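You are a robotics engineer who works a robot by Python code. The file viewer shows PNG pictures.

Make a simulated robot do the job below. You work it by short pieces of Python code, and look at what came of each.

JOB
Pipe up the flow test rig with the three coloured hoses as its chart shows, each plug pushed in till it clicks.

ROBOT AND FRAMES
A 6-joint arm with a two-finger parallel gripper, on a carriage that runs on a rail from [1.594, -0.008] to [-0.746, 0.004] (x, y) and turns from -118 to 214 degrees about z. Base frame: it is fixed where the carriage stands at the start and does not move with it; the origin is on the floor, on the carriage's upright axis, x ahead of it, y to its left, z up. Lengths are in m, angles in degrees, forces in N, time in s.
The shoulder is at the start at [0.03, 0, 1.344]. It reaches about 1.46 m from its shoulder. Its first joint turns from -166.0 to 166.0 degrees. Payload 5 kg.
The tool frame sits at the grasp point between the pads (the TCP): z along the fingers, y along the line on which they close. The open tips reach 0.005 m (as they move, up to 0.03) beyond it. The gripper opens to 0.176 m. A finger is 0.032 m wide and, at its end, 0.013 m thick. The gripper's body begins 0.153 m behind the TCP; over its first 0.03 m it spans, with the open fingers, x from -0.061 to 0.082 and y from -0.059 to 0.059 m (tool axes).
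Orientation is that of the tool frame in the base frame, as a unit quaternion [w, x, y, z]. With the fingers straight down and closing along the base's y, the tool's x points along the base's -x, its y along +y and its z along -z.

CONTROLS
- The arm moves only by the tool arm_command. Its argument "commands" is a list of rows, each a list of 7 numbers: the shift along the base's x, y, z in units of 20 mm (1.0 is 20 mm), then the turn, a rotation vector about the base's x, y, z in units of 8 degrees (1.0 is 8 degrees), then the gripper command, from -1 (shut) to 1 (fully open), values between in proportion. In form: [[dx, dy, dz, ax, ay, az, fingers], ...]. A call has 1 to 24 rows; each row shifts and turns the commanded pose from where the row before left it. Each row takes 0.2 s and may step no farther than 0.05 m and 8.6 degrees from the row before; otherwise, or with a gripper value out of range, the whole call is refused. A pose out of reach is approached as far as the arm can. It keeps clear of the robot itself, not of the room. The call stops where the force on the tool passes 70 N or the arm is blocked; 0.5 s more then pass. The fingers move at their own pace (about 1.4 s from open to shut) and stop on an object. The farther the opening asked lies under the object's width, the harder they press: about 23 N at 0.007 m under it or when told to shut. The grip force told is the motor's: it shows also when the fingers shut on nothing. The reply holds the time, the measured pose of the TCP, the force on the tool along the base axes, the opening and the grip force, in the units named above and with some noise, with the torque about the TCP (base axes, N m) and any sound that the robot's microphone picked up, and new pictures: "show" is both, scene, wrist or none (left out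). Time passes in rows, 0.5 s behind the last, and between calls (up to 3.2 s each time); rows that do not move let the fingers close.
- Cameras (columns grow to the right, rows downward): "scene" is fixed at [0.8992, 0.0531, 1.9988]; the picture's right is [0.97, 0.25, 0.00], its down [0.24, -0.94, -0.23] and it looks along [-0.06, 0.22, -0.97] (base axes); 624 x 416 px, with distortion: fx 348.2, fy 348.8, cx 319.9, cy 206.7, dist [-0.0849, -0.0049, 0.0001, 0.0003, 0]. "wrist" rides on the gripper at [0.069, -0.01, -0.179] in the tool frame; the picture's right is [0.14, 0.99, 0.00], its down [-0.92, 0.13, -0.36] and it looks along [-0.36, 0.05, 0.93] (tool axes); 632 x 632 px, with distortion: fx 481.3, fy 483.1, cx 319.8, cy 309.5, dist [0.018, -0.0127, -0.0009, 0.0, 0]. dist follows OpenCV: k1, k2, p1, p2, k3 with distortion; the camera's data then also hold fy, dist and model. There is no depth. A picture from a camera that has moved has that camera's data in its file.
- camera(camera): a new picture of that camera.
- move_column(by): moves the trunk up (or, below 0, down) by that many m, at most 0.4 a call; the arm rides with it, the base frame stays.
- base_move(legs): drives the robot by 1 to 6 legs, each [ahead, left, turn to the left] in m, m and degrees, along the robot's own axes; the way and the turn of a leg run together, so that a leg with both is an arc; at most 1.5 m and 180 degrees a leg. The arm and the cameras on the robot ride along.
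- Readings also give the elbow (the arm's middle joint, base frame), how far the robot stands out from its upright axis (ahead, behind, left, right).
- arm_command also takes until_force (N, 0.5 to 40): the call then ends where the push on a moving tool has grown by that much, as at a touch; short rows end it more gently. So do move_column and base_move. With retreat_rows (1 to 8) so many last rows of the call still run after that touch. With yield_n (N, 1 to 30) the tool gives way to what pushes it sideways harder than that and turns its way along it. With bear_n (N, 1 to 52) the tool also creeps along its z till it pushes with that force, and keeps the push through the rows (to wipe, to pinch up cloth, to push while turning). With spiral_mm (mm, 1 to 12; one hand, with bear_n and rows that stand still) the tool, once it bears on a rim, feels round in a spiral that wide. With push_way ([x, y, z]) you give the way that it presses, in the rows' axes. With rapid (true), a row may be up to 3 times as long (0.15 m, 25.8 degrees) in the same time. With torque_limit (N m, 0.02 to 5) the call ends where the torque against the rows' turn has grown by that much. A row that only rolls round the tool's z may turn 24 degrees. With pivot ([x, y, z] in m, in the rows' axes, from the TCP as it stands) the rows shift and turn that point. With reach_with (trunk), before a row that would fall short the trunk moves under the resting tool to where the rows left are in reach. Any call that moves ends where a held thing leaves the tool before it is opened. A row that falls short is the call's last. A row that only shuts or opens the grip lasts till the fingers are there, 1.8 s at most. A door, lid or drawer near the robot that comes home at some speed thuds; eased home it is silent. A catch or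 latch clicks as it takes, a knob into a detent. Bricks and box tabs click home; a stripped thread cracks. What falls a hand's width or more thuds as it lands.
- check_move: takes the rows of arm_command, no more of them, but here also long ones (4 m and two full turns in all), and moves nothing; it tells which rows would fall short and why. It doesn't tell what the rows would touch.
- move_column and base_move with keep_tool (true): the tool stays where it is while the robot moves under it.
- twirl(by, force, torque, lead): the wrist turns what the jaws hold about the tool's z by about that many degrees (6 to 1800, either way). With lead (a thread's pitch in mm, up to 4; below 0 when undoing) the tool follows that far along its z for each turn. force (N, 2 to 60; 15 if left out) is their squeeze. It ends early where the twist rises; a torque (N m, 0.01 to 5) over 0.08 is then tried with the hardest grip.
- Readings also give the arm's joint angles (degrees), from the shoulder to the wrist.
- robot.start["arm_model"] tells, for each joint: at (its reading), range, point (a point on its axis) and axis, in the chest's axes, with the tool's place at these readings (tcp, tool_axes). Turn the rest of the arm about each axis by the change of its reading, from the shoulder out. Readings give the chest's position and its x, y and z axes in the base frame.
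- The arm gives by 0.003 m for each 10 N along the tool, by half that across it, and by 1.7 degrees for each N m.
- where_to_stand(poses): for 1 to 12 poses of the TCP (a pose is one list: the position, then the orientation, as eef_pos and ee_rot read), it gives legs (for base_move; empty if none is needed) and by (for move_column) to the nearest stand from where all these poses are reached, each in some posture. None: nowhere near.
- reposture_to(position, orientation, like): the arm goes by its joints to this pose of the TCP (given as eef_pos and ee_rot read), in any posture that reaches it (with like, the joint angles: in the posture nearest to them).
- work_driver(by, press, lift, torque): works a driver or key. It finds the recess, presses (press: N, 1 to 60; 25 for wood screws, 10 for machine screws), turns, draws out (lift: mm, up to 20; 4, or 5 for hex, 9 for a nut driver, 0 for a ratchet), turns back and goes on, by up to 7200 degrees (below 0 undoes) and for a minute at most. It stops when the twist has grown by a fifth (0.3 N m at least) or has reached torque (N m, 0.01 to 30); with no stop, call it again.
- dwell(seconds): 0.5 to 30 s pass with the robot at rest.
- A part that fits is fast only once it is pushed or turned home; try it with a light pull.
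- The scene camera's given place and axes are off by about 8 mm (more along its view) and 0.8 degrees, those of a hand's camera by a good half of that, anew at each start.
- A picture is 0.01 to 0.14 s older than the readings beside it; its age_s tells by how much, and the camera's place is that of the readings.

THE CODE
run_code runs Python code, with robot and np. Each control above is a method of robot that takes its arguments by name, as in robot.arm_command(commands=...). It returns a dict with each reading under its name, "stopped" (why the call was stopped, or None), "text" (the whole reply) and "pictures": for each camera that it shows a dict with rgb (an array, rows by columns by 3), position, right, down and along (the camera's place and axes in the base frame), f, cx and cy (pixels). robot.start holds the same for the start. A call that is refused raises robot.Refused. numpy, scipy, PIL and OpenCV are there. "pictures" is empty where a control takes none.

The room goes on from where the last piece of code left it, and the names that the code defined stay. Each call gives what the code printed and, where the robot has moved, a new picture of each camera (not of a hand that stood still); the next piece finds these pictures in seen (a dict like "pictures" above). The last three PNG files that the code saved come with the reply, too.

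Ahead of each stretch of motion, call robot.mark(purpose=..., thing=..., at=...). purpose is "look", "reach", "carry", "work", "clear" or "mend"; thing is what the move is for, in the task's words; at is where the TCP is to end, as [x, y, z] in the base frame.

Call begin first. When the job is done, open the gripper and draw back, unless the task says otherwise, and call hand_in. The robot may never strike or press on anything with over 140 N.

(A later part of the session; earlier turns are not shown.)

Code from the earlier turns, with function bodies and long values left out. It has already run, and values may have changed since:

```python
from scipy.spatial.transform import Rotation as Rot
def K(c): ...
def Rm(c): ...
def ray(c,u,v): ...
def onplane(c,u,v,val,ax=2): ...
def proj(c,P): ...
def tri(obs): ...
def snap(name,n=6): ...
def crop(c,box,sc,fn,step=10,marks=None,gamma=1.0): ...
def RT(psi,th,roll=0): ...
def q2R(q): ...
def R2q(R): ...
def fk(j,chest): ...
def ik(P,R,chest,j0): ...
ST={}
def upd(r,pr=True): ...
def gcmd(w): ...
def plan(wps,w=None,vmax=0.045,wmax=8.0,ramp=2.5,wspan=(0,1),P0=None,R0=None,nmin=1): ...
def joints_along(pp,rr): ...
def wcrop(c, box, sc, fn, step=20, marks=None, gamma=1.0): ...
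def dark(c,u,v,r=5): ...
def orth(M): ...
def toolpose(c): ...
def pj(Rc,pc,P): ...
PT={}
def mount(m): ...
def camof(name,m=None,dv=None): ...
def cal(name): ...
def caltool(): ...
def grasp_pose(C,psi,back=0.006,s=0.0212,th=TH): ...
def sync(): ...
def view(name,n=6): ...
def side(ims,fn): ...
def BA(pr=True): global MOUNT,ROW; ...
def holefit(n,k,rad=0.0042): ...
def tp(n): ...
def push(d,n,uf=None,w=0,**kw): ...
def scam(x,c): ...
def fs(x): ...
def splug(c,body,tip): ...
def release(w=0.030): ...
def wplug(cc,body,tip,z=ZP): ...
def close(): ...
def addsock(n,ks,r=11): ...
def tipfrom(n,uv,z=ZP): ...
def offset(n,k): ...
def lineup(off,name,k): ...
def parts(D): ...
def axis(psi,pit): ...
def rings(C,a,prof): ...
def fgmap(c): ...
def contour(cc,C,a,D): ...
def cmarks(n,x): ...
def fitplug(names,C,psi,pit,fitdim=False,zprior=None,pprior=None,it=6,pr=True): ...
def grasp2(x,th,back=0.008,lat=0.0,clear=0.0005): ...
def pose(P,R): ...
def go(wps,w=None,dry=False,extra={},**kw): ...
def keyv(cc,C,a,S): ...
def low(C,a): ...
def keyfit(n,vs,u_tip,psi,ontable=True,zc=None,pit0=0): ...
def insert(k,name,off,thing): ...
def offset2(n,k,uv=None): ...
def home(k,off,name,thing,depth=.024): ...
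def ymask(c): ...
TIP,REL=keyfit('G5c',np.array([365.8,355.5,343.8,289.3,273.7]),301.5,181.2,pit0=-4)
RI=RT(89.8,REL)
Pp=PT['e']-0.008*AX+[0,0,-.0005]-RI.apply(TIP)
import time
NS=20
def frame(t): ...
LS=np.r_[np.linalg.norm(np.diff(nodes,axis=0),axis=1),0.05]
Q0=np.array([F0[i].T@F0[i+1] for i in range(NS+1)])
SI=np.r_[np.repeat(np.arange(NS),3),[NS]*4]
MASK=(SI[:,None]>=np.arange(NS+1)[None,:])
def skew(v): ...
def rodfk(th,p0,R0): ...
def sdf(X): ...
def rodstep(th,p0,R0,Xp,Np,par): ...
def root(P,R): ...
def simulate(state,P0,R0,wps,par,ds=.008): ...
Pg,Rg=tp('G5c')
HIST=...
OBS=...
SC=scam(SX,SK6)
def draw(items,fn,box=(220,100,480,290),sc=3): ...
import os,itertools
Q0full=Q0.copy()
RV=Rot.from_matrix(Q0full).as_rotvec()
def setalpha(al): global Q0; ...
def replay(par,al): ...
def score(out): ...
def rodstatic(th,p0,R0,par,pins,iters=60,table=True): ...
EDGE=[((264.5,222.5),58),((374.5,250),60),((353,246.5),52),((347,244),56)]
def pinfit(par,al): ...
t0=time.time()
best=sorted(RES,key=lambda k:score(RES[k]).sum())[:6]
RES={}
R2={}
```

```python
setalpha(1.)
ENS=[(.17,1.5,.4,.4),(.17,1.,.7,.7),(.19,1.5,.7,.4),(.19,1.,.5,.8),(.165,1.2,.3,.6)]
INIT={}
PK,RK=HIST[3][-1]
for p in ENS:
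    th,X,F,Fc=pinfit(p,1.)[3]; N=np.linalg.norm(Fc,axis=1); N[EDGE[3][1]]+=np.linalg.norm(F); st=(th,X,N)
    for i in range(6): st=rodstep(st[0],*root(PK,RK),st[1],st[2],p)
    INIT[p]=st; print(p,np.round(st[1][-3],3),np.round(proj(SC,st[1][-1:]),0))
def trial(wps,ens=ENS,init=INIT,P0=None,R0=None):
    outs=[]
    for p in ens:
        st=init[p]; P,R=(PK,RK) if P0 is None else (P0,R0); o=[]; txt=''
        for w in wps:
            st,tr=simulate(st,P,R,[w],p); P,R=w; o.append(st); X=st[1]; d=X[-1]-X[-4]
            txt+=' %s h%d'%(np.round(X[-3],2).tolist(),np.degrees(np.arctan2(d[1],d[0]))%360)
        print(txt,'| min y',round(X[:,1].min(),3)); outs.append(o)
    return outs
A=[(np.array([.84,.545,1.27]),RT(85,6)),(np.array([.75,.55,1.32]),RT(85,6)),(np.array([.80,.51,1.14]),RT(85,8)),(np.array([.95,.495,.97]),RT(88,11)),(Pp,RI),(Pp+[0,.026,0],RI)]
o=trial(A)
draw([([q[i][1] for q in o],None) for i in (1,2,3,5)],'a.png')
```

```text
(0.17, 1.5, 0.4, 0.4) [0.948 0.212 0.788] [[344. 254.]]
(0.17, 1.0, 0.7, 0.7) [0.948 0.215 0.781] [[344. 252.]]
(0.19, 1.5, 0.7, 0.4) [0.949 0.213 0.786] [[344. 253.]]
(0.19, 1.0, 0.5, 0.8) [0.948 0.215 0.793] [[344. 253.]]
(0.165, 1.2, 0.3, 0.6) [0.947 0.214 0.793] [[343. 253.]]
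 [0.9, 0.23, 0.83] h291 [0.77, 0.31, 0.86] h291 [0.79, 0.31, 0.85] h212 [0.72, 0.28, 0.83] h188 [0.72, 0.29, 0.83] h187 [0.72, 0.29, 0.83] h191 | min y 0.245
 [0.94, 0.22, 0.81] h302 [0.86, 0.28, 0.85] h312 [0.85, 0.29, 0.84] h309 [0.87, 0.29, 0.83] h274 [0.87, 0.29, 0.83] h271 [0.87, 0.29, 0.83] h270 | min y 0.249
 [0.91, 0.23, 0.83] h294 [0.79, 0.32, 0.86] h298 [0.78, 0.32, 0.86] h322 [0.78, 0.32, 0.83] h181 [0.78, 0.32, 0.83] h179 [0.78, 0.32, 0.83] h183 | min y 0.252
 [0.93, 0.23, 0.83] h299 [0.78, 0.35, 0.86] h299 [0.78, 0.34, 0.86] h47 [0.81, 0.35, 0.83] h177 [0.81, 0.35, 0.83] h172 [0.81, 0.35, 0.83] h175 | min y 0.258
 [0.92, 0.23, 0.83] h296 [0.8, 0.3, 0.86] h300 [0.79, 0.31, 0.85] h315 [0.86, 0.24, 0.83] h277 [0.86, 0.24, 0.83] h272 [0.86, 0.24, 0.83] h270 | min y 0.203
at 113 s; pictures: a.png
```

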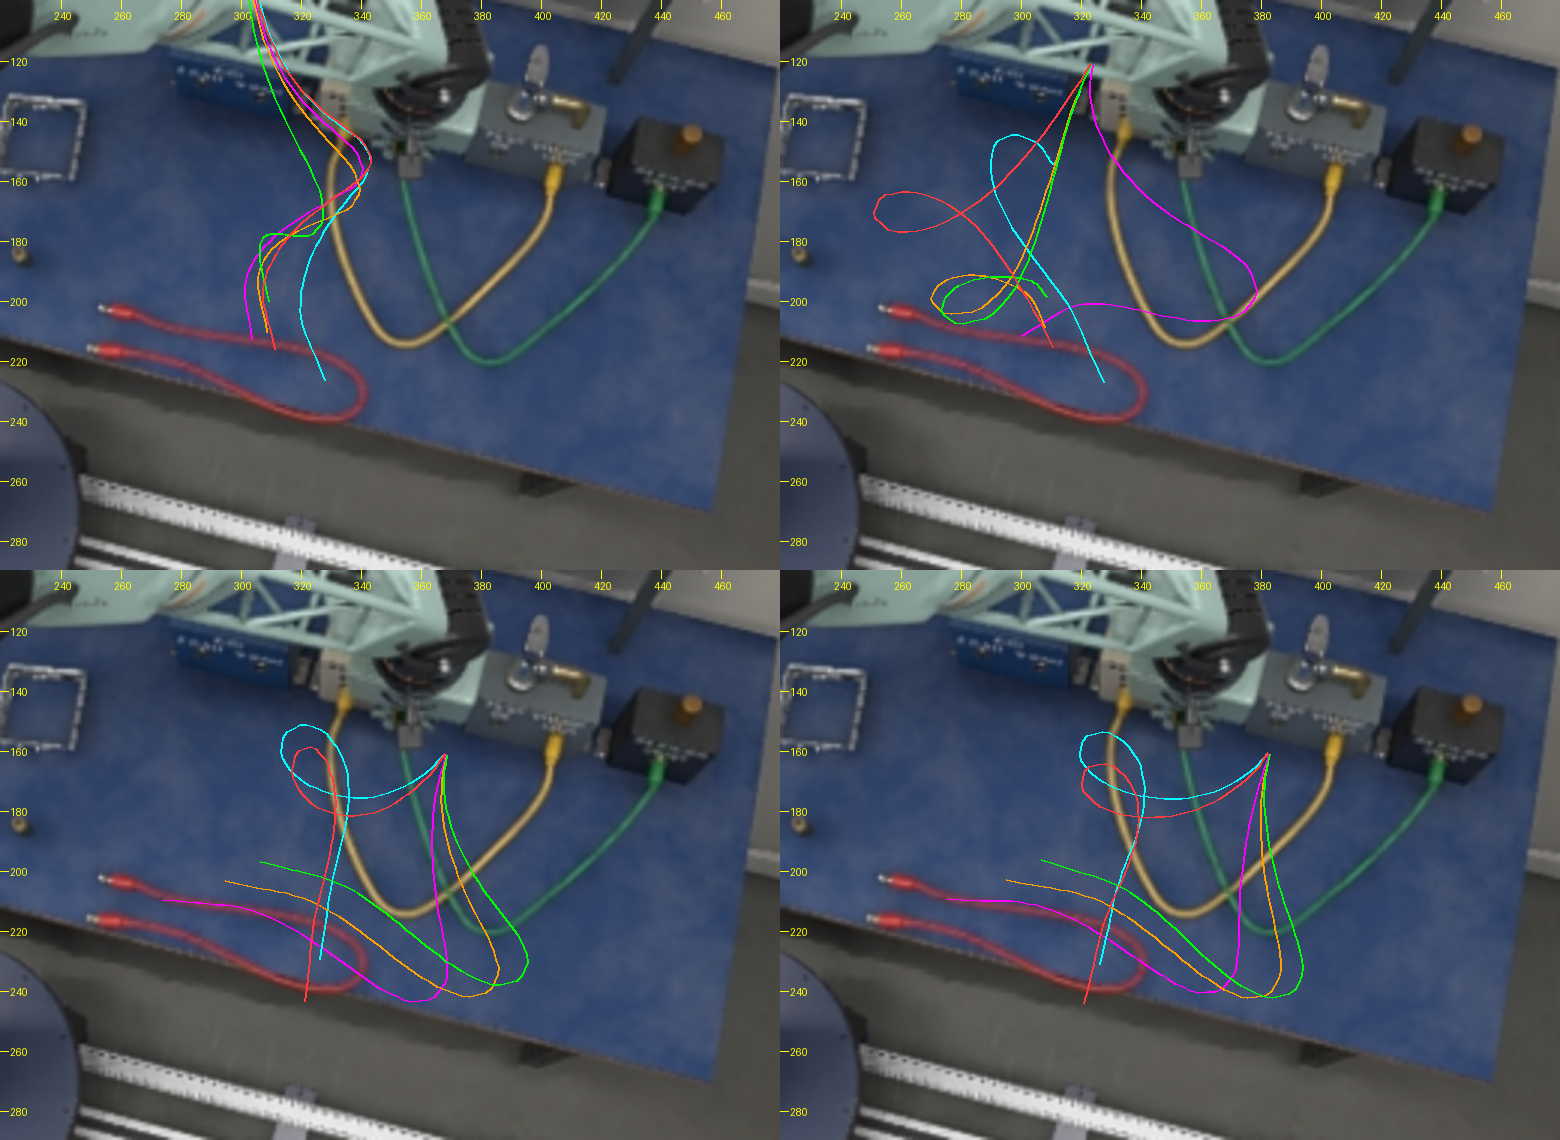

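```python
T=lambda x,y,z,p,t:(np.array([x,y,z]),RT(p,t))
END=[(Pp+[0,-.02,.012],RT(90,REL-1)),(Pp,RI),(Pp+[0,.026,0],RI)]
C={'B':[T(.80,.56,1.28,85,4),T(.70,.57,1.33,85,0),T(.92,.56,1.22,90,4),T(1.03,.51,1.08,92,8),T(1.01,.495,.96,90,11)]+END,
   'C':[T(.92,.57,1.29,85,0),T(.86,.58,1.33,85,-4),T(1.05,.56,1.22,95,0),T(1.08,.51,1.08,95,8),T(1.02,.495,.96,90,11)]+END,
   'D':[T(.80,.56,1.28,95,4),T(.70,.57,1.33,110,0),T(.90,.55,1.20,120,0),T(1.02,.51,1.05,105,6),T(1.01,.495,.95,92,11)]+END}
OUT={}
for k,w in C.items():
    print(k); OUT[k]=trial(w)
draw([([q[i][1] for q in OUT[k]],None) for k in C for i in (3,7)],'a.png')
```

```text
B
 [0.85, 0.25, 0.85] h291 [0.71, 0.36, 0.86] h293 [0.73, 0.37, 0.85] h200 [0.75, 0.36, 0.83] h182 [0.76, 0.36, 0.83] h169 [0.77, 0.36, 0.83] h165 [0.77, 0.36, 0.83] h166 [0.77, 0.36, 0.83] h172 | min y 0.251
 [0.92, 0.23, 0.83] h303 [0.81, 0.33, 0.86] h318 [0.84, 0.34, 0.85] h222 [0.85, 0.33, 0.83] h193 [0.85, 0.32, 0.83] h181 [0.86, 0.32, 0.83] h182 [0.86, 0.32, 0.83] h180 [0.86, 0.32, 0.83] h182 | min y 0.274
 [0.87, 0.25, 0.85] h294 [0.72, 0.37, 0.86] h303 [0.75, 0.38, 0.85] h194 [0.76, 0.37, 0.83] h178 [0.77, 0.37, 0.83] h166 [0.77, 0.37, 0.83] h162 [0.77, 0.37, 0.83] h164 [0.77, 0.37, 0.83] h170 | min y 0.252
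 [0.9, 0.25, 0.85] h302 [0.7, 0.43, 0.86] h299 [0.72, 0.43, 0.85] h178 [0.74, 0.42, 0.83] h168 [0.75, 0.42, 0.83] h157 [0.75, 0.42, 0.83] h152 [0.75, 0.42, 0.83] h153 [0.75, 0.42, 0.83] h158 | min y 0.254
 [0.89, 0.25, 0.85] h299 [0.73, 0.36, 0.86] h300 [0.75, 0.36, 0.85] h203 [0.76, 0.36, 0.83] h185 [0.77, 0.35, 0.83] h172 [0.77, 0.35, 0.83] h167 [0.77, 0.35, 0.83] h167 [0.77, 0.35, 0.83] h173 | min y 0.25
C
 [0.91, 0.29, 0.86] h272 [0.84, 0.38, 0.86] h279 [0.87, 0.38, 0.85] h194 [0.88, 0.38, 0.83] h178 [0.88, 0.37, 0.83] h166 [0.88, 0.37, 0.83] h162 [0.87, 0.38, 0.83] h162 [0.86, 0.38, 0.83] h168 | min y 0.276
 [0.94, 0.23, 0.83] h284 [0.9, 0.32, 0.86] h298 [0.93, 0.33, 0.85] h218 [0.94, 0.32, 0.83] h198 [0.94, 0.32, 0.83] h198 [0.94, 0.32, 0.83] h194 [0.94, 0.32, 0.83] h193 [0.94, 0.32, 0.83] h192 | min y 0.311
 [0.93, 0.25, 0.85] h282 [0.85, 0.38, 0.86] h288 [0.88, 0.39, 0.85] h190 [0.89, 0.38, 0.83] h173 [0.89, 0.38, 0.83] h164 [0.89, 0.38, 0.83] h161 [0.88, 0.38, 0.83] h161 [0.88, 0.39, 0.83] h168 | min y 0.283
 [0.91, 0.3, 0.86] h274 [0.83, 0.44, 0.86] h249 [0.86, 0.45, 0.85] h173 [0.87, 0.44, 0.84] h160 [0.87, 0.43, 0.83] h149 [0.87, 0.43, 0.83] h143 [0.87, 0.43, 0.83] h142 [0.87, 0.43, 0.83] h148 | min y 0.265
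 [0.91, 0.28, 0.86] h274 [0.84, 0.38, 0.86] h278 [0.87, 0.38, 0.85] h195 [0.88, 0.37, 0.83] h179 [0.88, 0.37, 0.83] h170 [0.88, 0.37, 0.83] h165 [0.88, 0.37, 0.83] h164 [0.87, 0.38, 0.83] h168 | min y 0.279
D
 [0.88, 0.25, 0.85] h292 [0.75, 0.37, 0.86] h287 [0.78, 0.37, 0.85] h197 [0.79, 0.36, 0.83] h179 [0.79, 0.36, 0.83] h167 [0.8, 0.36, 0.83] h164 [0.79, 0.36, 0.83] h165 [0.79, 0.36, 0.83] h171 | min y 0.254
 [0.92, 0.23, 0.83] h301 [0.83, 0.34, 0.86] h313 [0.86, 0.34, 0.85] h219 [0.87, 0.33, 0.83] h192 [0.87, 0.33, 0.83] h182 [0.87, 0.33, 0.83] h178 [0.87, 0.33, 0.83] h177 [0.87, 0.33, 0.83] h180 | min y 0.281
 [0.89, 0.25, 0.85] h294 [0.76, 0.37, 0.86] h296 [0.79, 0.38, 0.85] h193 [0.8, 0.37, 0.83] h176 [0.8, 0.37, 0.83] h165 [0.81, 0.37, 0.83] h162 [0.81, 0.37, 0.83] h164 [0.81, 0.37, 0.83] h170 | min y 0.257
 [0.88, 0.27, 0.86] h293 [0.73, 0.42, 0.86] h277 [0.76, 0.42, 0.85] h180 [0.78, 0.41, 0.83] h168 [0.78, 0.41, 0.83] h157 [0.78, 0.4, 0.83] h153 [0.78, 0.41, 0.83] h153 [0.78, 0.41, 0.83] h159 | min y 0.252
 [0.88, 0.25, 0.85] h293 [0.74, 0.37, 0.86] h286 [0.77, 0.37, 0.85] h198 [0.79, 0.36, 0.83] h181 [0.79, 0.36, 0.83] h169 [0.8, 0.36, 0.83] h165 [0.79, 0.36, 0.83] h164 [0.79, 0.36, 0.83] h170 | min y 0.253
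at 113 s; pictures: a.png
```

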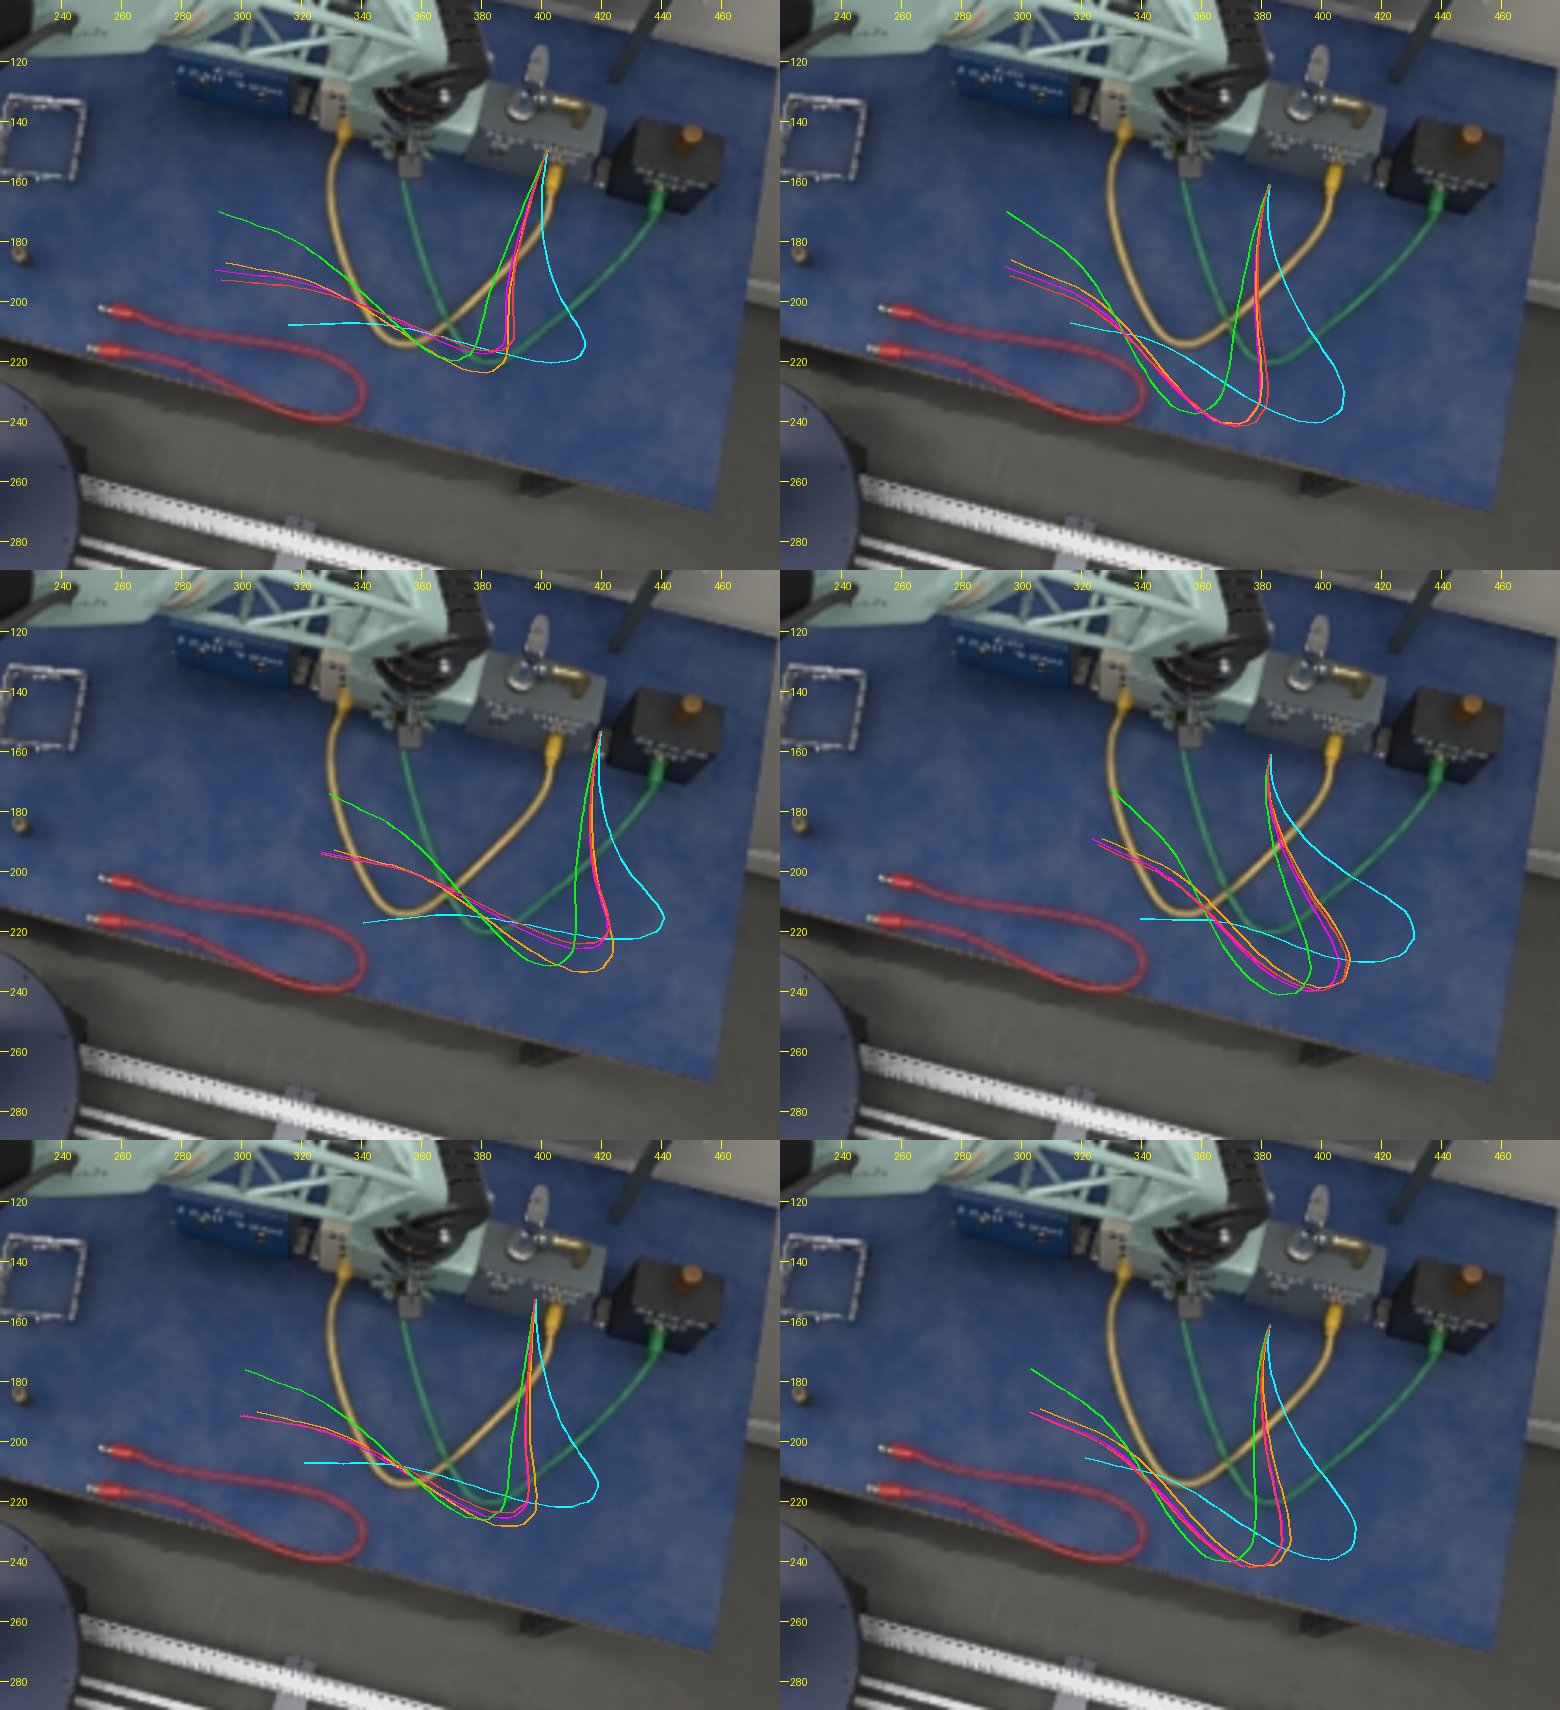

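```python
robot.mark(purpose='mend',thing='red hose, free end back onto the bench',at=[0.72,0.57,1.32])
sync()
go([T(.81,.56,1.285,85,4)],vmax=.018)
c=view('K7',1); S2=snap('scene',1); crop(S2,(230,130,480,280),5,'a.png',gamma=.8)
```

```text
{'stopped': None, 'time': 116.6, 'eef_pos': [0.8102, 0.5625, 1.2863], 'ee_rot': [0.025, -0.673, 0.739, 0.025], 'force': [-0.6, -1.1, -0.9], 'ft_torque': [0.02, 0.03, 0.0], 'width': 0.0152, 'grasp_force': 22.4, 'joint angles': [-12.3, 19.2, 0.0, 81.9, 2.7, 75.9, -39.2]}
["joints allow a turn about the tool's z of: [210.0, -130.0]"]
err mm [0.2 2.5 1.3] deg [ 0.06  0.18 -0.35]
at 117 s; pictures: scene, wrist, a.png
```

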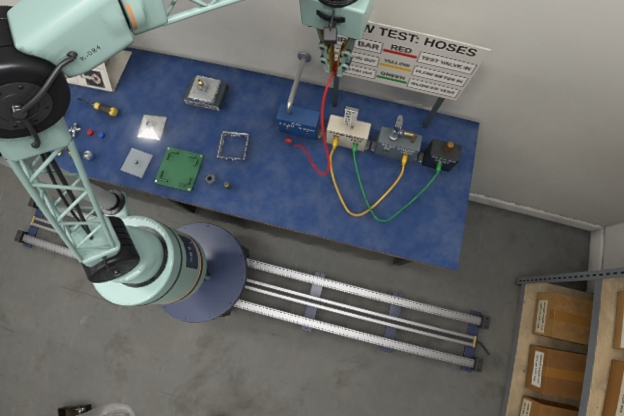

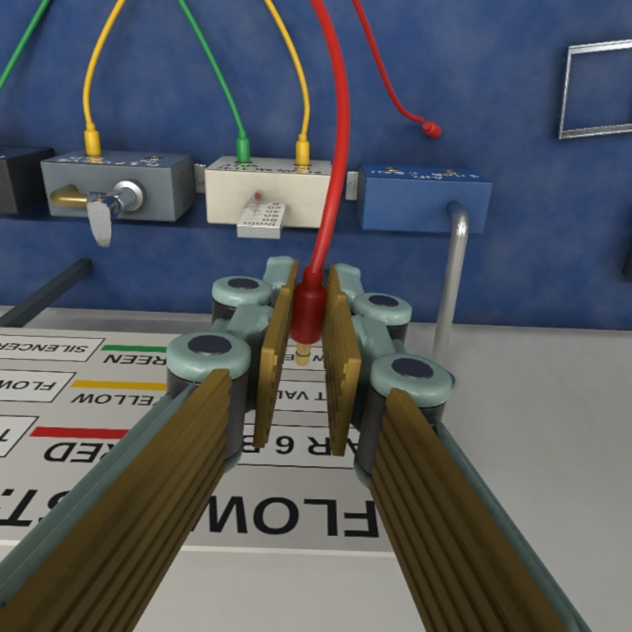

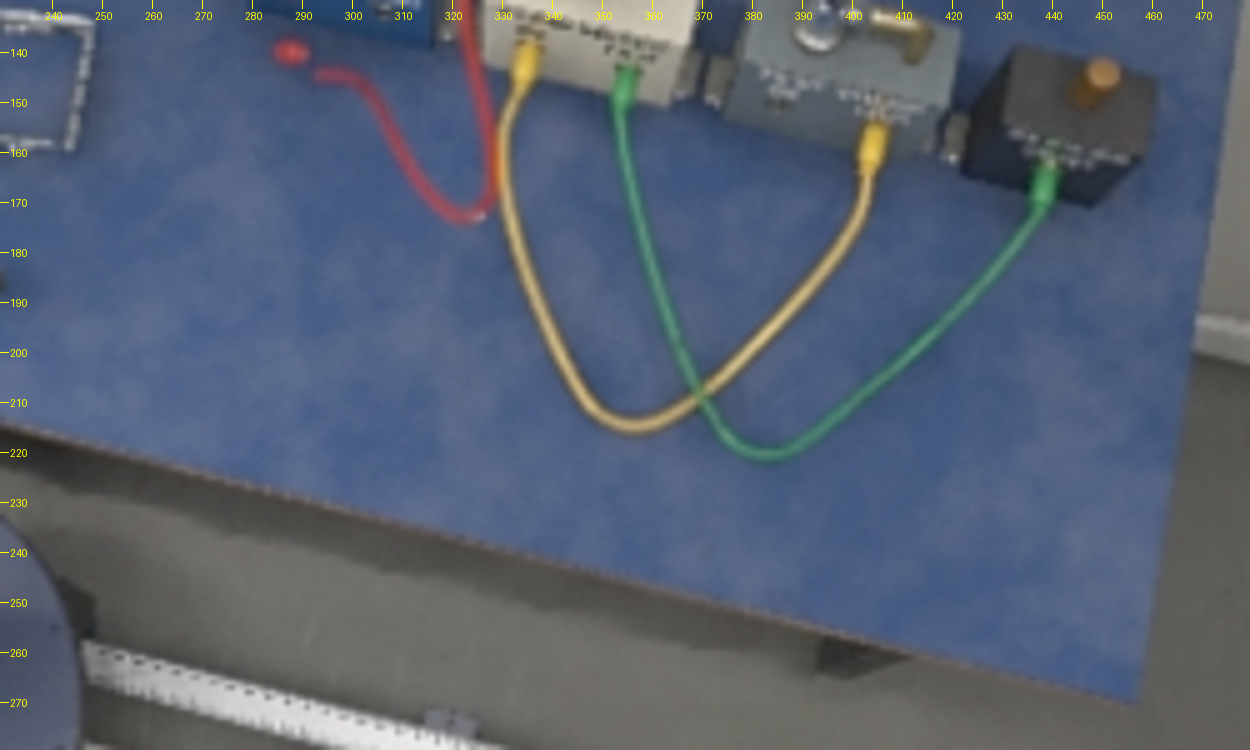

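```python
ims=[]
for i in range(3):
    r_=robot.camera(camera='scene'); ims.append(crop(r_['pictures']['scene'],(260,100,370,220),4,None,gamma=.8))
c=view('K7',1); S2=snap('scene',1)
side(ims,'a.png'); wcrop(c,(280,0,520,240),4,'b.png',gamma=.8)
```

```text
at 118 s; pictures: a.png, b.png
```

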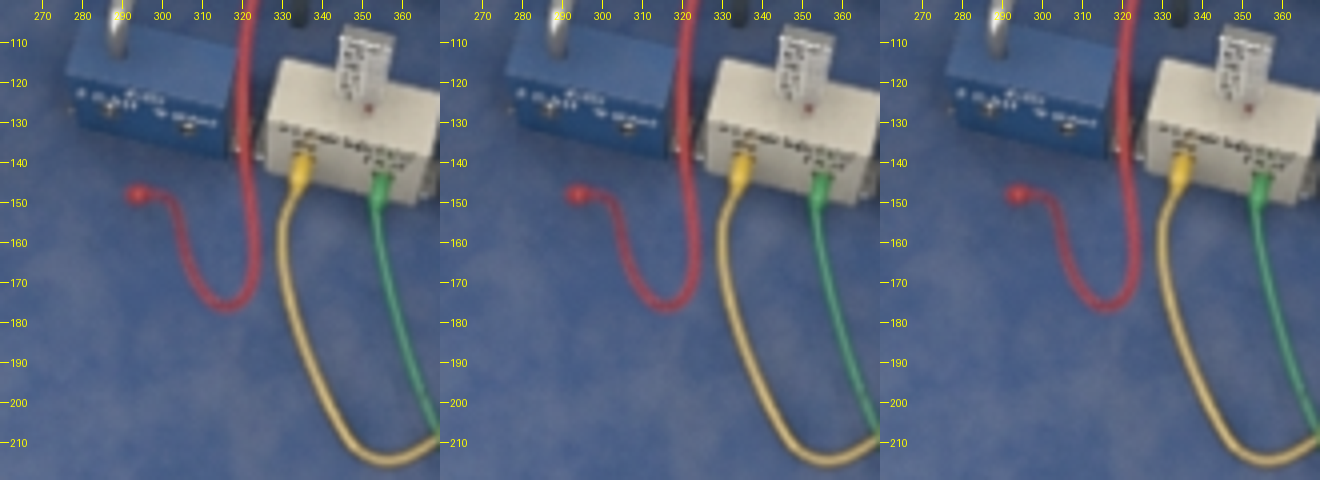

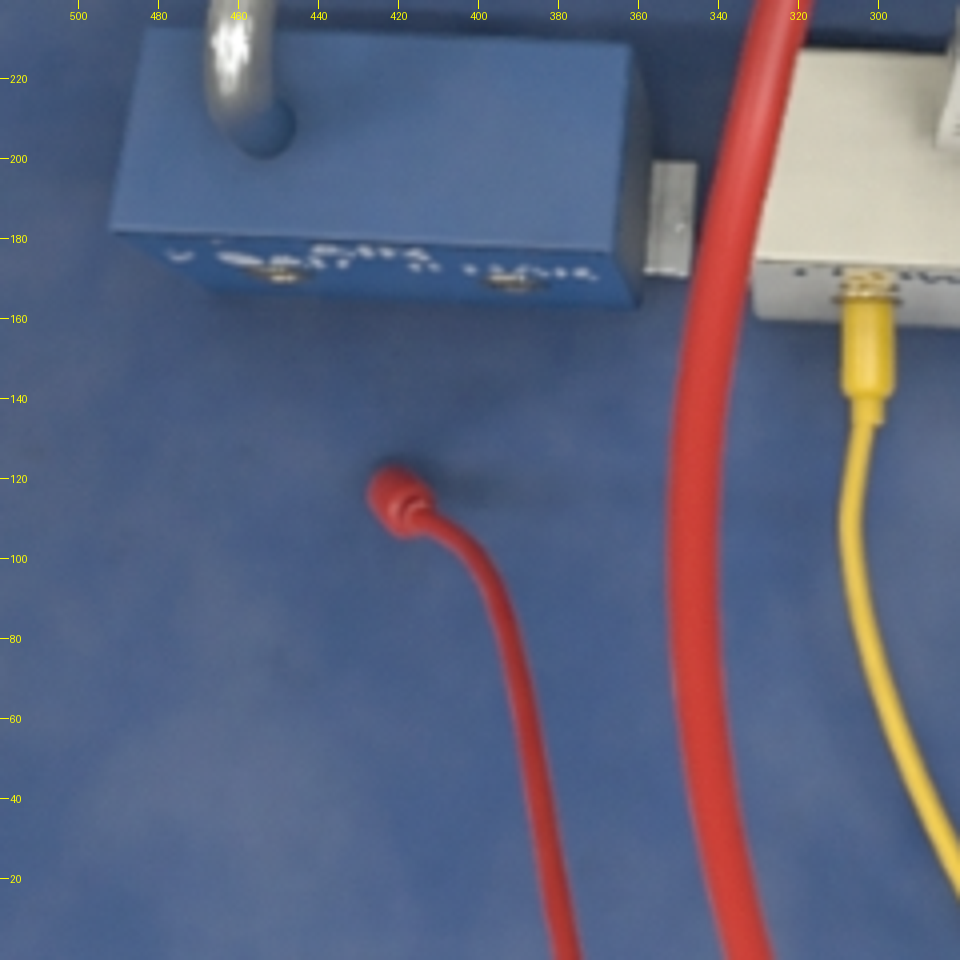

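```python
Pb,e=tri([(cal('K7'),420,115),(SC,293.7,148)]); print(Pb,e, onplane(cal('K7'),420,115,.852), onplane(SC,293.7,148,.852))
P7,R7=ST['P'].copy(),ST['R']
tipT=onplane(cal('K7'),421,117,.8265)
OB7=np.array([(322,100),(320,125),(321,145),(323,162),(321,173),(316,176.5),(310,172),(306,162),(303,151),(298,148),(293.7,148)])
ENS2=ENS+[(.19,1.,.3,.6),(.2,1.,.4,.5)]
INIT2={}
for p in ENS2:
    th=np.zeros((NS+1,3))
    for kk in (1,10,60): th,X,F,Fc=rodstatic(th,*root(P7,R7),p,[(len(SI)-1,tipT,np.diag([kk,kk,0]))],iters=60)
    st=(th,X,np.linalg.norm(Fc,axis=1)); q=proj(SC,X)
    print(p,'fit',np.round(np.sqrt(np.mean(np.linalg.norm(OB7[:,None]-q[None],axis=2).min(1)**2)),1),'F',np.round(F[0]+Fc.sum(0),2),np.round(X[-3],3))
    INIT2[p]=st
C={'E':[T(.90,.52,1.20,90,4),T(1.0,.50,1.07,92,8),T(1.005,.495,.96,90,11)]+END,
   'F':[T(.88,.47,1.22,92,4),T(.98,.44,1.09,95,8),T(1.0,.47,.96,92,11)]+END}
OUT={}
for k,w in C.items():
    print(k); OUT[k]=trial(w,ENS2,INIT2,P7,R7)
draw([([INIT2[p][1] for p in ENS2[1:]],OB7),([],None)]+[([q[i][1] for q in OUT[k][1:]],None) for k in C for i in (2,5)],'a.png')
```

```text
[0.69018545 0.50602075 0.84578666] [array([0.1, 0. ]), array([ 0.1, -0. ])] [0.69150046 0.50571385 0.852     ] [0.69119861 0.50358377 0.852     ]
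(0.17, 1.5, 0.4, 0.4) fit 5.3 F [-0.    0.01  0.27] [0.698 0.5   0.858]
(0.17, 1.0, 0.7, 0.7) fit 4.2 F [-0.01  0.    0.54] [0.7   0.5   0.856]
(0.19, 1.5, 0.7, 0.4) fit 3.3 F [-0.03  0.04  0.4 ] [0.698 0.499 0.858]
(0.19, 1.0, 0.5, 0.8) fit 1.4 F [-0.06  0.04  0.19] [0.698 0.5   0.859]
(0.165, 1.2, 0.3, 0.6) fit 5.2 F [-0.   0.   0.2] [0.698 0.5   0.859]
(0.19, 1.0, 0.3, 0.6) fit 1.3 F [-0.06  0.04  0.  ] [0.698 0.5   0.862]
(0.2, 1.0, 0.4, 0.5) fit 1.6 F [-0.08  0.06  0.  ] [0.698 0.5   0.862]
E
 [0.71, 0.49, 0.85] h148 [0.74, 0.48, 0.83] h153 [0.76, 0.47, 0.83] h143 [0.77, 0.46, 0.83] h139 [0.77, 0.46, 0.83] h140 [0.77, 0.46, 0.83] h146 | min y 0.258
 [0.71, 0.49, 0.84] h150 [0.72, 0.49, 0.83] h154 [0.72, 0.49, 0.83] h141 [0.73, 0.48, 0.83] h146 [0.73, 0.48, 0.83] h144 [0.73, 0.48, 0.83] h145 | min y 0.269
 [0.71, 0.49, 0.85] h146 [0.74, 0.48, 0.83] h152 [0.75, 0.47, 0.83] h143 [0.75, 0.47, 0.83] h139 [0.75, 0.47, 0.83] h141 [0.76, 0.47, 0.83] h147 | min y 0.261
 [0.71, 0.49, 0.85] h147 [0.73, 0.49, 0.83] h152 [0.74, 0.48, 0.83] h145 [0.74, 0.48, 0.83] h140 [0.74, 0.48, 0.83] h141 [0.74, 0.48, 0.83] h145 | min y 0.264
 [0.71, 0.49, 0.85] h149 [0.73, 0.49, 0.83] h154 [0.76, 0.47, 0.83] h144 [0.76, 0.47, 0.83] h139 [0.76, 0.47, 0.83] h139 [0.76, 0.47, 0.83] h144 | min y 0.26
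 [0.75, 0.47, 0.85] h145 [0.77, 0.47, 0.84] h151 [0.79, 0.46, 0.83] h143 [0.8, 0.45, 0.83] h138 [0.8, 0.45, 0.83] h140 [0.8, 0.45, 0.83] h147 | min y 0.256
 [0.75, 0.47, 0.85] h144 [0.78, 0.46, 0.84] h151 [0.79, 0.45, 0.83] h144 [0.8, 0.45, 0.83] h139 [0.8, 0.45, 0.83] h141 [0.8, 0.45, 0.83] h148 | min y 0.256
F
 [0.71, 0.48, 0.85] h137 [0.75, 0.45, 0.83] h145 [0.77, 0.44, 0.83] h142 [0.77, 0.44, 0.83] h142 [0.78, 0.44, 0.83] h144 [0.78, 0.44, 0.83] h151 | min y 0.255
 [0.71, 0.49, 0.85] h139 [0.72, 0.48, 0.83] h144 [0.73, 0.48, 0.83] h143 [0.73, 0.48, 0.83] h141 [0.73, 0.48, 0.83] h141 [0.73, 0.48, 0.83] h145 | min y 0.268
 [0.72, 0.47, 0.85] h135 [0.75, 0.45, 0.83] h143 [0.76, 0.44, 0.83] h142 [0.77, 0.44, 0.83] h142 [0.77, 0.44, 0.83] h145 [0.77, 0.45, 0.83] h152 | min y 0.256
 [0.72, 0.48, 0.85] h136 [0.74, 0.46, 0.83] h143 [0.75, 0.46, 0.83] h142 [0.75, 0.46, 0.83] h141 [0.76, 0.46, 0.83] h143 [0.76, 0.46, 0.83] h149 | min y 0.258
 [0.71, 0.49, 0.85] h138 [0.74, 0.47, 0.83] h145 [0.77, 0.45, 0.83] h142 [0.77, 0.45, 0.83] h141 [0.77, 0.45, 0.83] h141 [0.77, 0.45, 0.83] h148 | min y 0.256
 [0.77, 0.44, 0.85] h133 [0.79, 0.43, 0.84] h143 [0.8, 0.43, 0.83] h144 [0.8, 0.43, 0.83] h143 [0.8, 0.43, 0.83] h146 [0.8, 0.43, 0.83] h153 | min y 0.254
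 [0.77, 0.43, 0.86] h132 [0.8, 0.42, 0.84] h142 [0.8, 0.42, 0.83] h144 [0.81, 0.42, 0.83] h144 [0.81, 0.42, 0.83] h148 [0.81, 0.42, 0.83] h156 | min y 0.255
at 118 s; pictures: a.png
```

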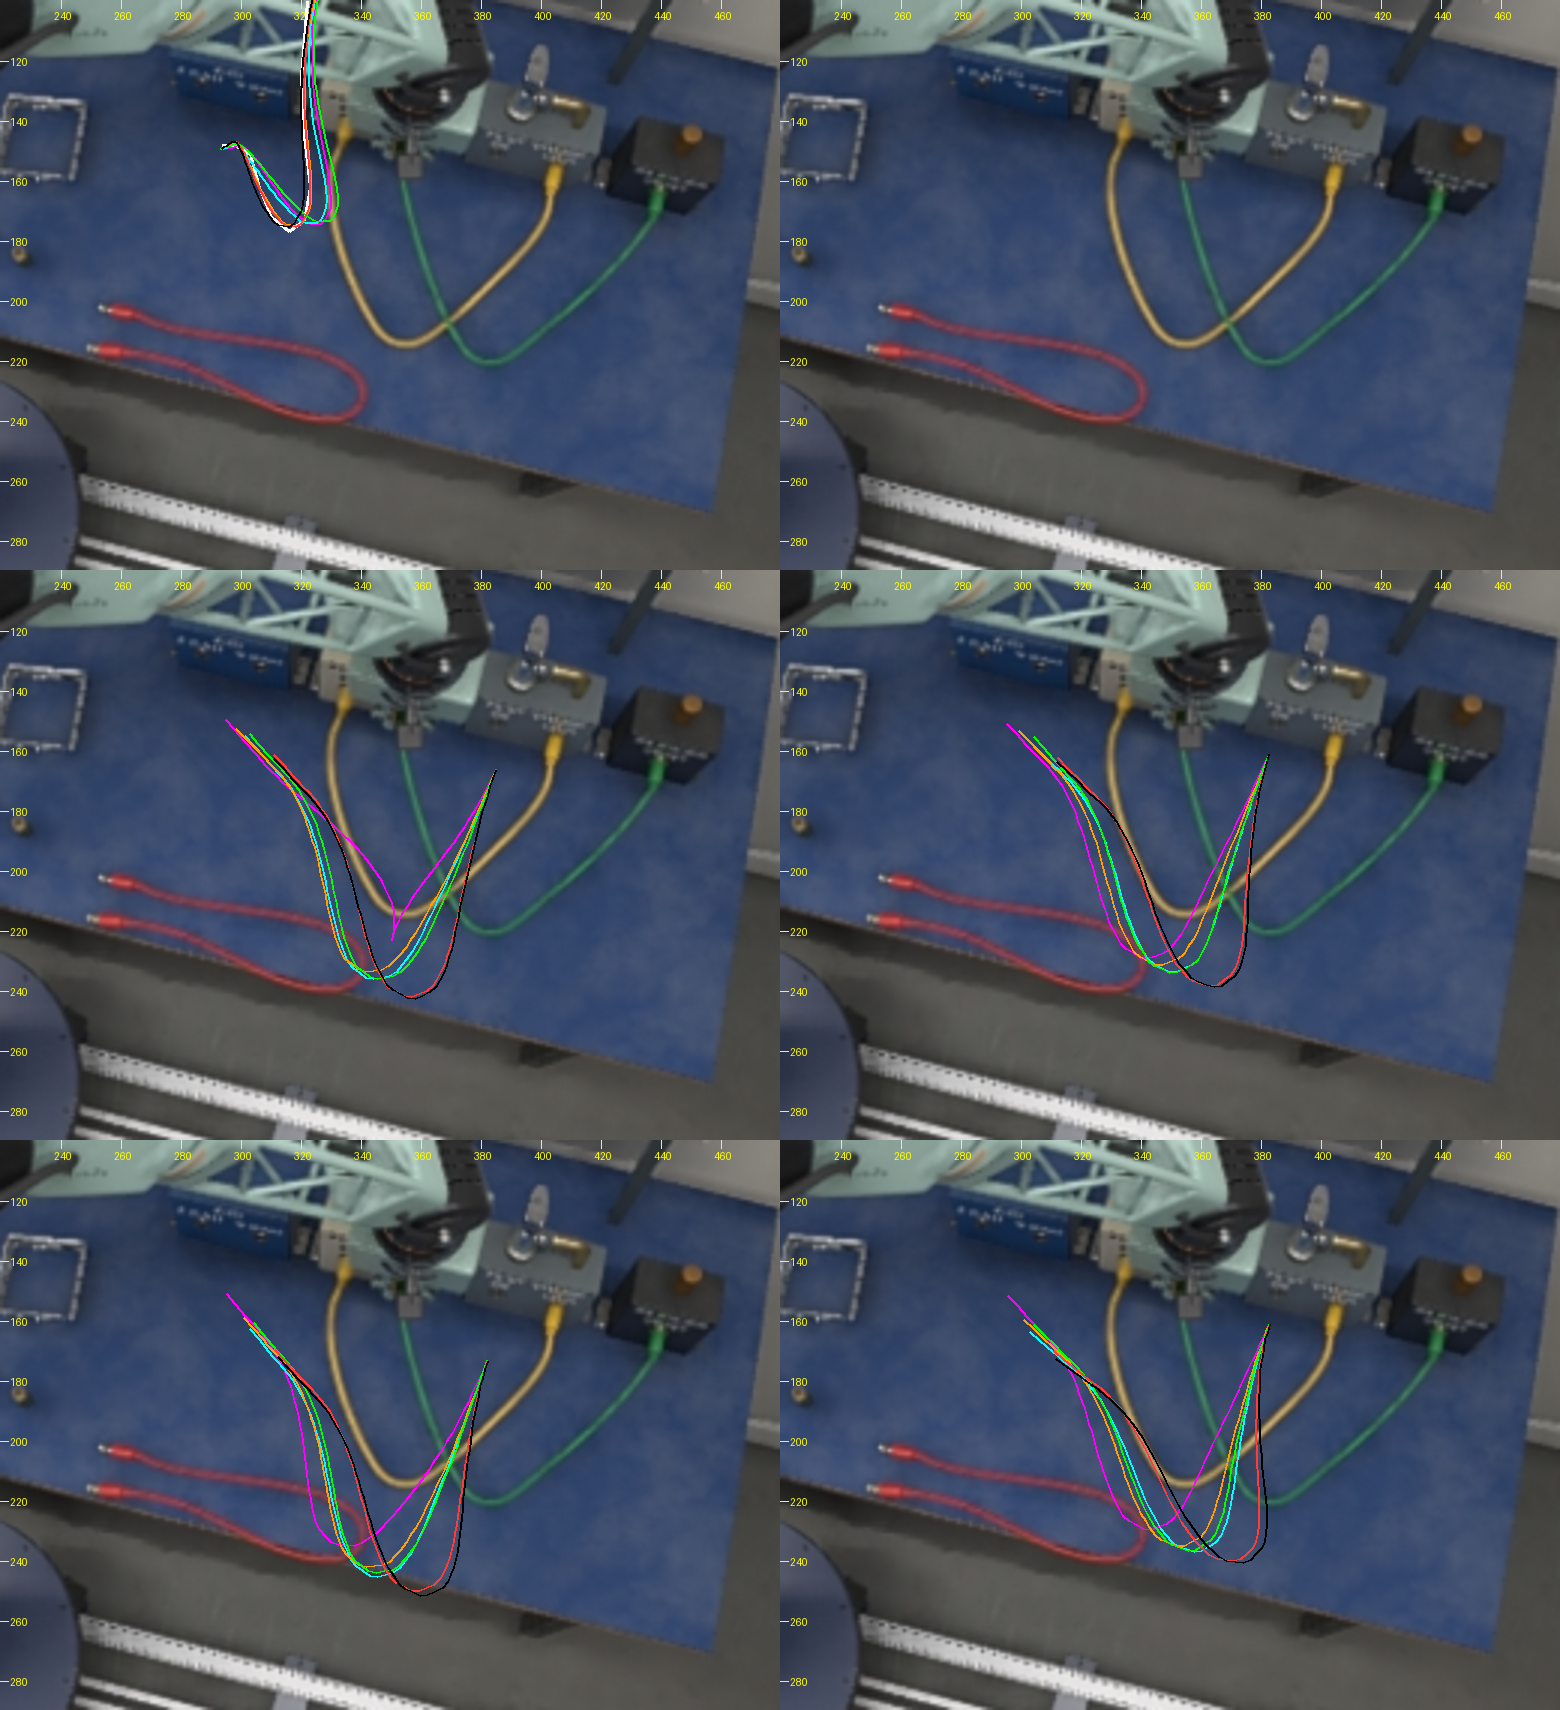

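```python
E3=[ENS2[2],ENS2[3],ENS2[5],ENS2[6]]
C={'G':[T(.83,.48,1.21,90,6),T(.91,.46,1.09,92,9),T(.98,.48,.97,90,12)]+END,
   'H':[T(.82,.50,1.18,85,8),T(.90,.48,1.06,85,12),T(.98,.485,.96,88,13)]+END}
OUT={}
for k,w in C.items():
    print(k); OUT[k]=trial(w,E3,INIT2,P7,R7)
draw([([q[i][1] for q in OUT[k]],None) for k in C for i in (1,5)],'a.png')
```

```text
G
 [0.7, 0.48, 0.85] h126 [0.72, 0.48, 0.83] h136 [0.73, 0.47, 0.83] h141 [0.73, 0.47, 0.83] h141 [0.73, 0.47, 0.83] h143 [0.73, 0.47, 0.83] h149 | min y 0.265
 [0.7, 0.49, 0.85] h128 [0.72, 0.48, 0.84] h137 [0.73, 0.48, 0.83] h142 [0.73, 0.47, 0.83] h141 [0.73, 0.47, 0.83] h142 [0.73, 0.47, 0.83] h147 | min y 0.266
 [0.73, 0.47, 0.85] h124 [0.75, 0.46, 0.84] h136 [0.76, 0.46, 0.83] h142 [0.76, 0.46, 0.83] h141 [0.76, 0.46, 0.83] h143 [0.77, 0.46, 0.83] h149 | min y 0.257
 [0.74, 0.46, 0.85] h123 [0.75, 0.45, 0.84] h135 [0.76, 0.45, 0.83] h142 [0.77, 0.45, 0.83] h141 [0.77, 0.45, 0.83] h144 [0.77, 0.45, 0.83] h151 | min y 0.256
H
 [0.7, 0.48, 0.85] h125 [0.71, 0.48, 0.83] h136 [0.72, 0.48, 0.83] h140 [0.72, 0.48, 0.83] h141 [0.72, 0.48, 0.83] h143 [0.73, 0.48, 0.83] h148 | min y 0.268
 [0.7, 0.49, 0.85] h126 [0.71, 0.48, 0.83] h137 [0.72, 0.48, 0.83] h141 [0.72, 0.48, 0.83] h141 [0.72, 0.48, 0.83] h142 [0.72, 0.48, 0.83] h147 | min y 0.269
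 [0.73, 0.47, 0.85] h122 [0.74, 0.47, 0.83] h135 [0.75, 0.47, 0.83] h140 [0.75, 0.47, 0.83] h140 [0.75, 0.47, 0.83] h141 [0.75, 0.47, 0.83] h147 | min y 0.26
 [0.73, 0.47, 0.85] h120 [0.74, 0.46, 0.84] h135 [0.75, 0.46, 0.83] h140 [0.76, 0.46, 0.83] h140 [0.76, 0.46, 0.83] h143 [0.76, 0.46, 0.83] h149 | min y 0.259
at 118 s; pictures: a.png
```

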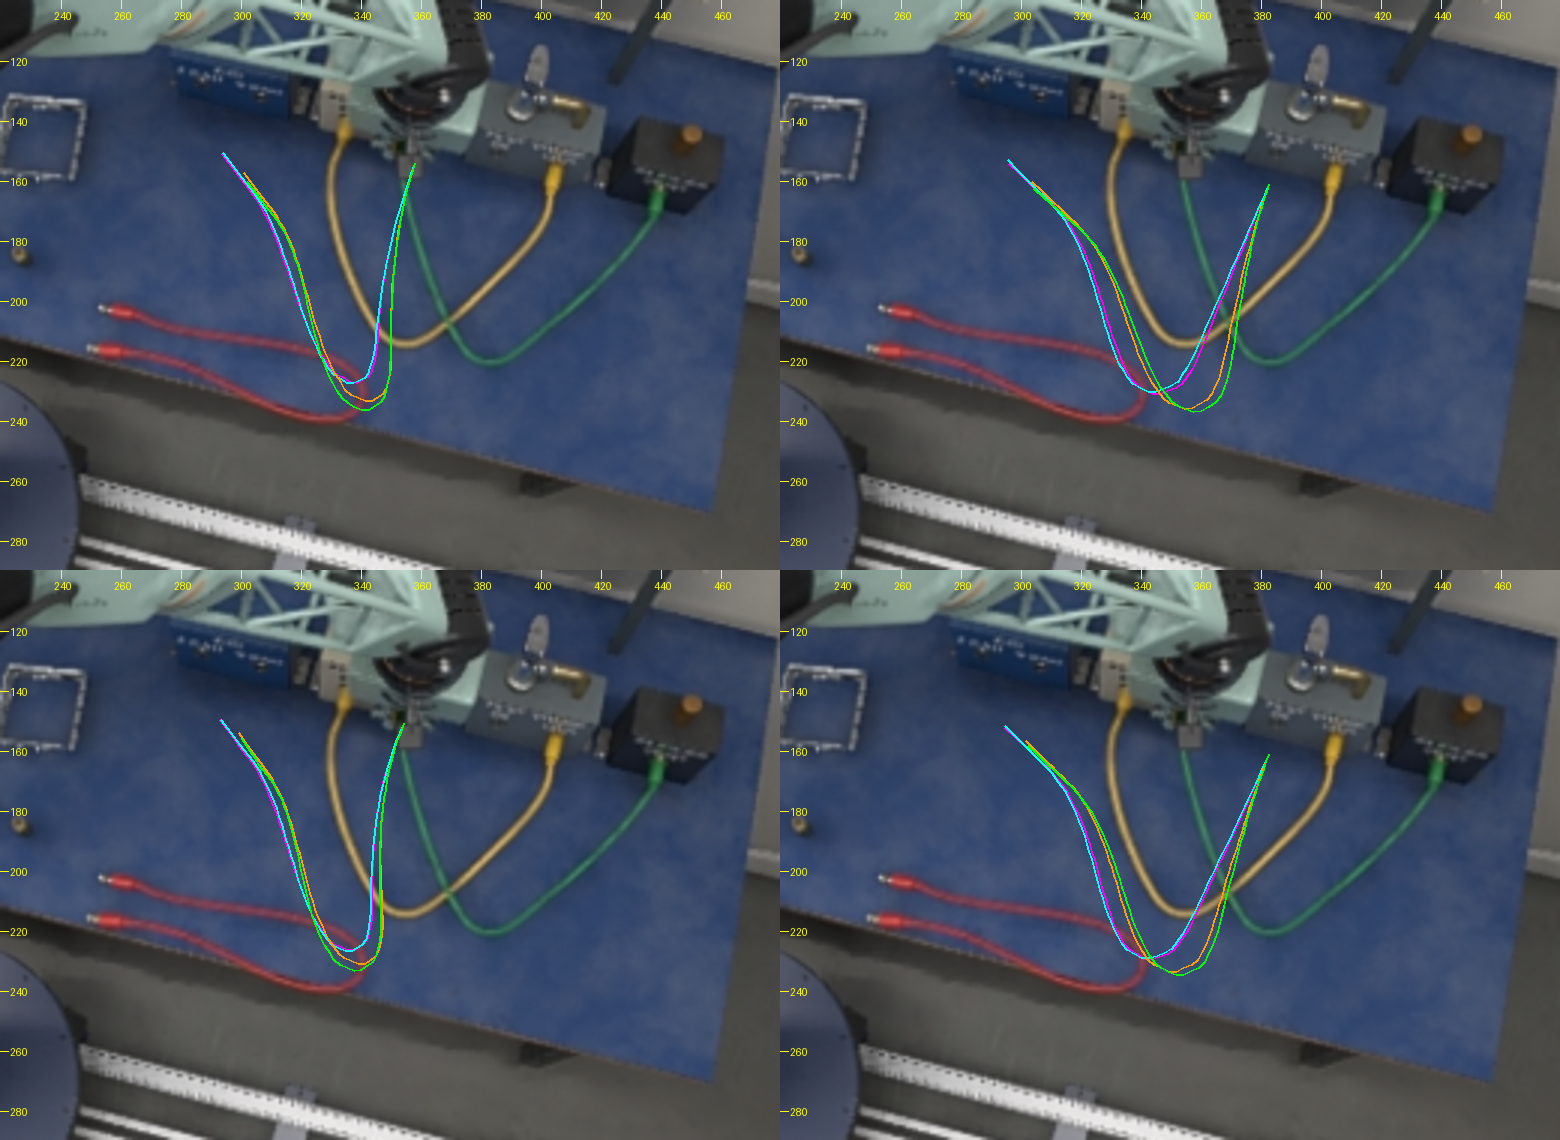

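```python
robot.mark(purpose='carry',thing='red hose plug to TEST VALVE IN',at=Pp.tolist())
go([T(.825,.495,1.18,86,8),T(.90,.475,1.06,86,11),T(.98,.48,.96,88,13),(Pp+[0,-.018,.010],RT(90,REL)),(Pp,RI)],vmax=.025)
c=view('Q1'); cc=cal('Q1'); off=offset2('Q1','e')
wcrop(c,(250,250,370,410),6,'b.png',step=10,gamma=.6,marks=proj(cc,[PT['e'],ST['P']+ST['R'].apply(TIP)]))
```

```text
{'stopped': None, 'time': 122.6, 'eef_pos': [1.0013, 0.5152, 0.8882], 'ee_rot': [0.086, -0.702, 0.702, 0.081], 'force': [-0.6, -0.4, 0.4], 'ft_torque': [-0.03, 0.02, 0.01], 'width': 0.0147, 'grasp_force': 22.7, 'joint angles': [2.4, 41.0, 0.0, 96.4, 19.1, 36.7, -73.3]}
["joints allow a turn about the tool's z of: [240.0, -100.0]"]
err mm [0.2 0.7 0.1] deg [ 0.47 -0.4   0.15]
Q1 px [298.  377.7] cam-eef [-0.9 -1.  -0.9] tip-socket mm [-0.59 -7.97 -0.94]
at 123 s; pictures: scene, wrist, b.png
```

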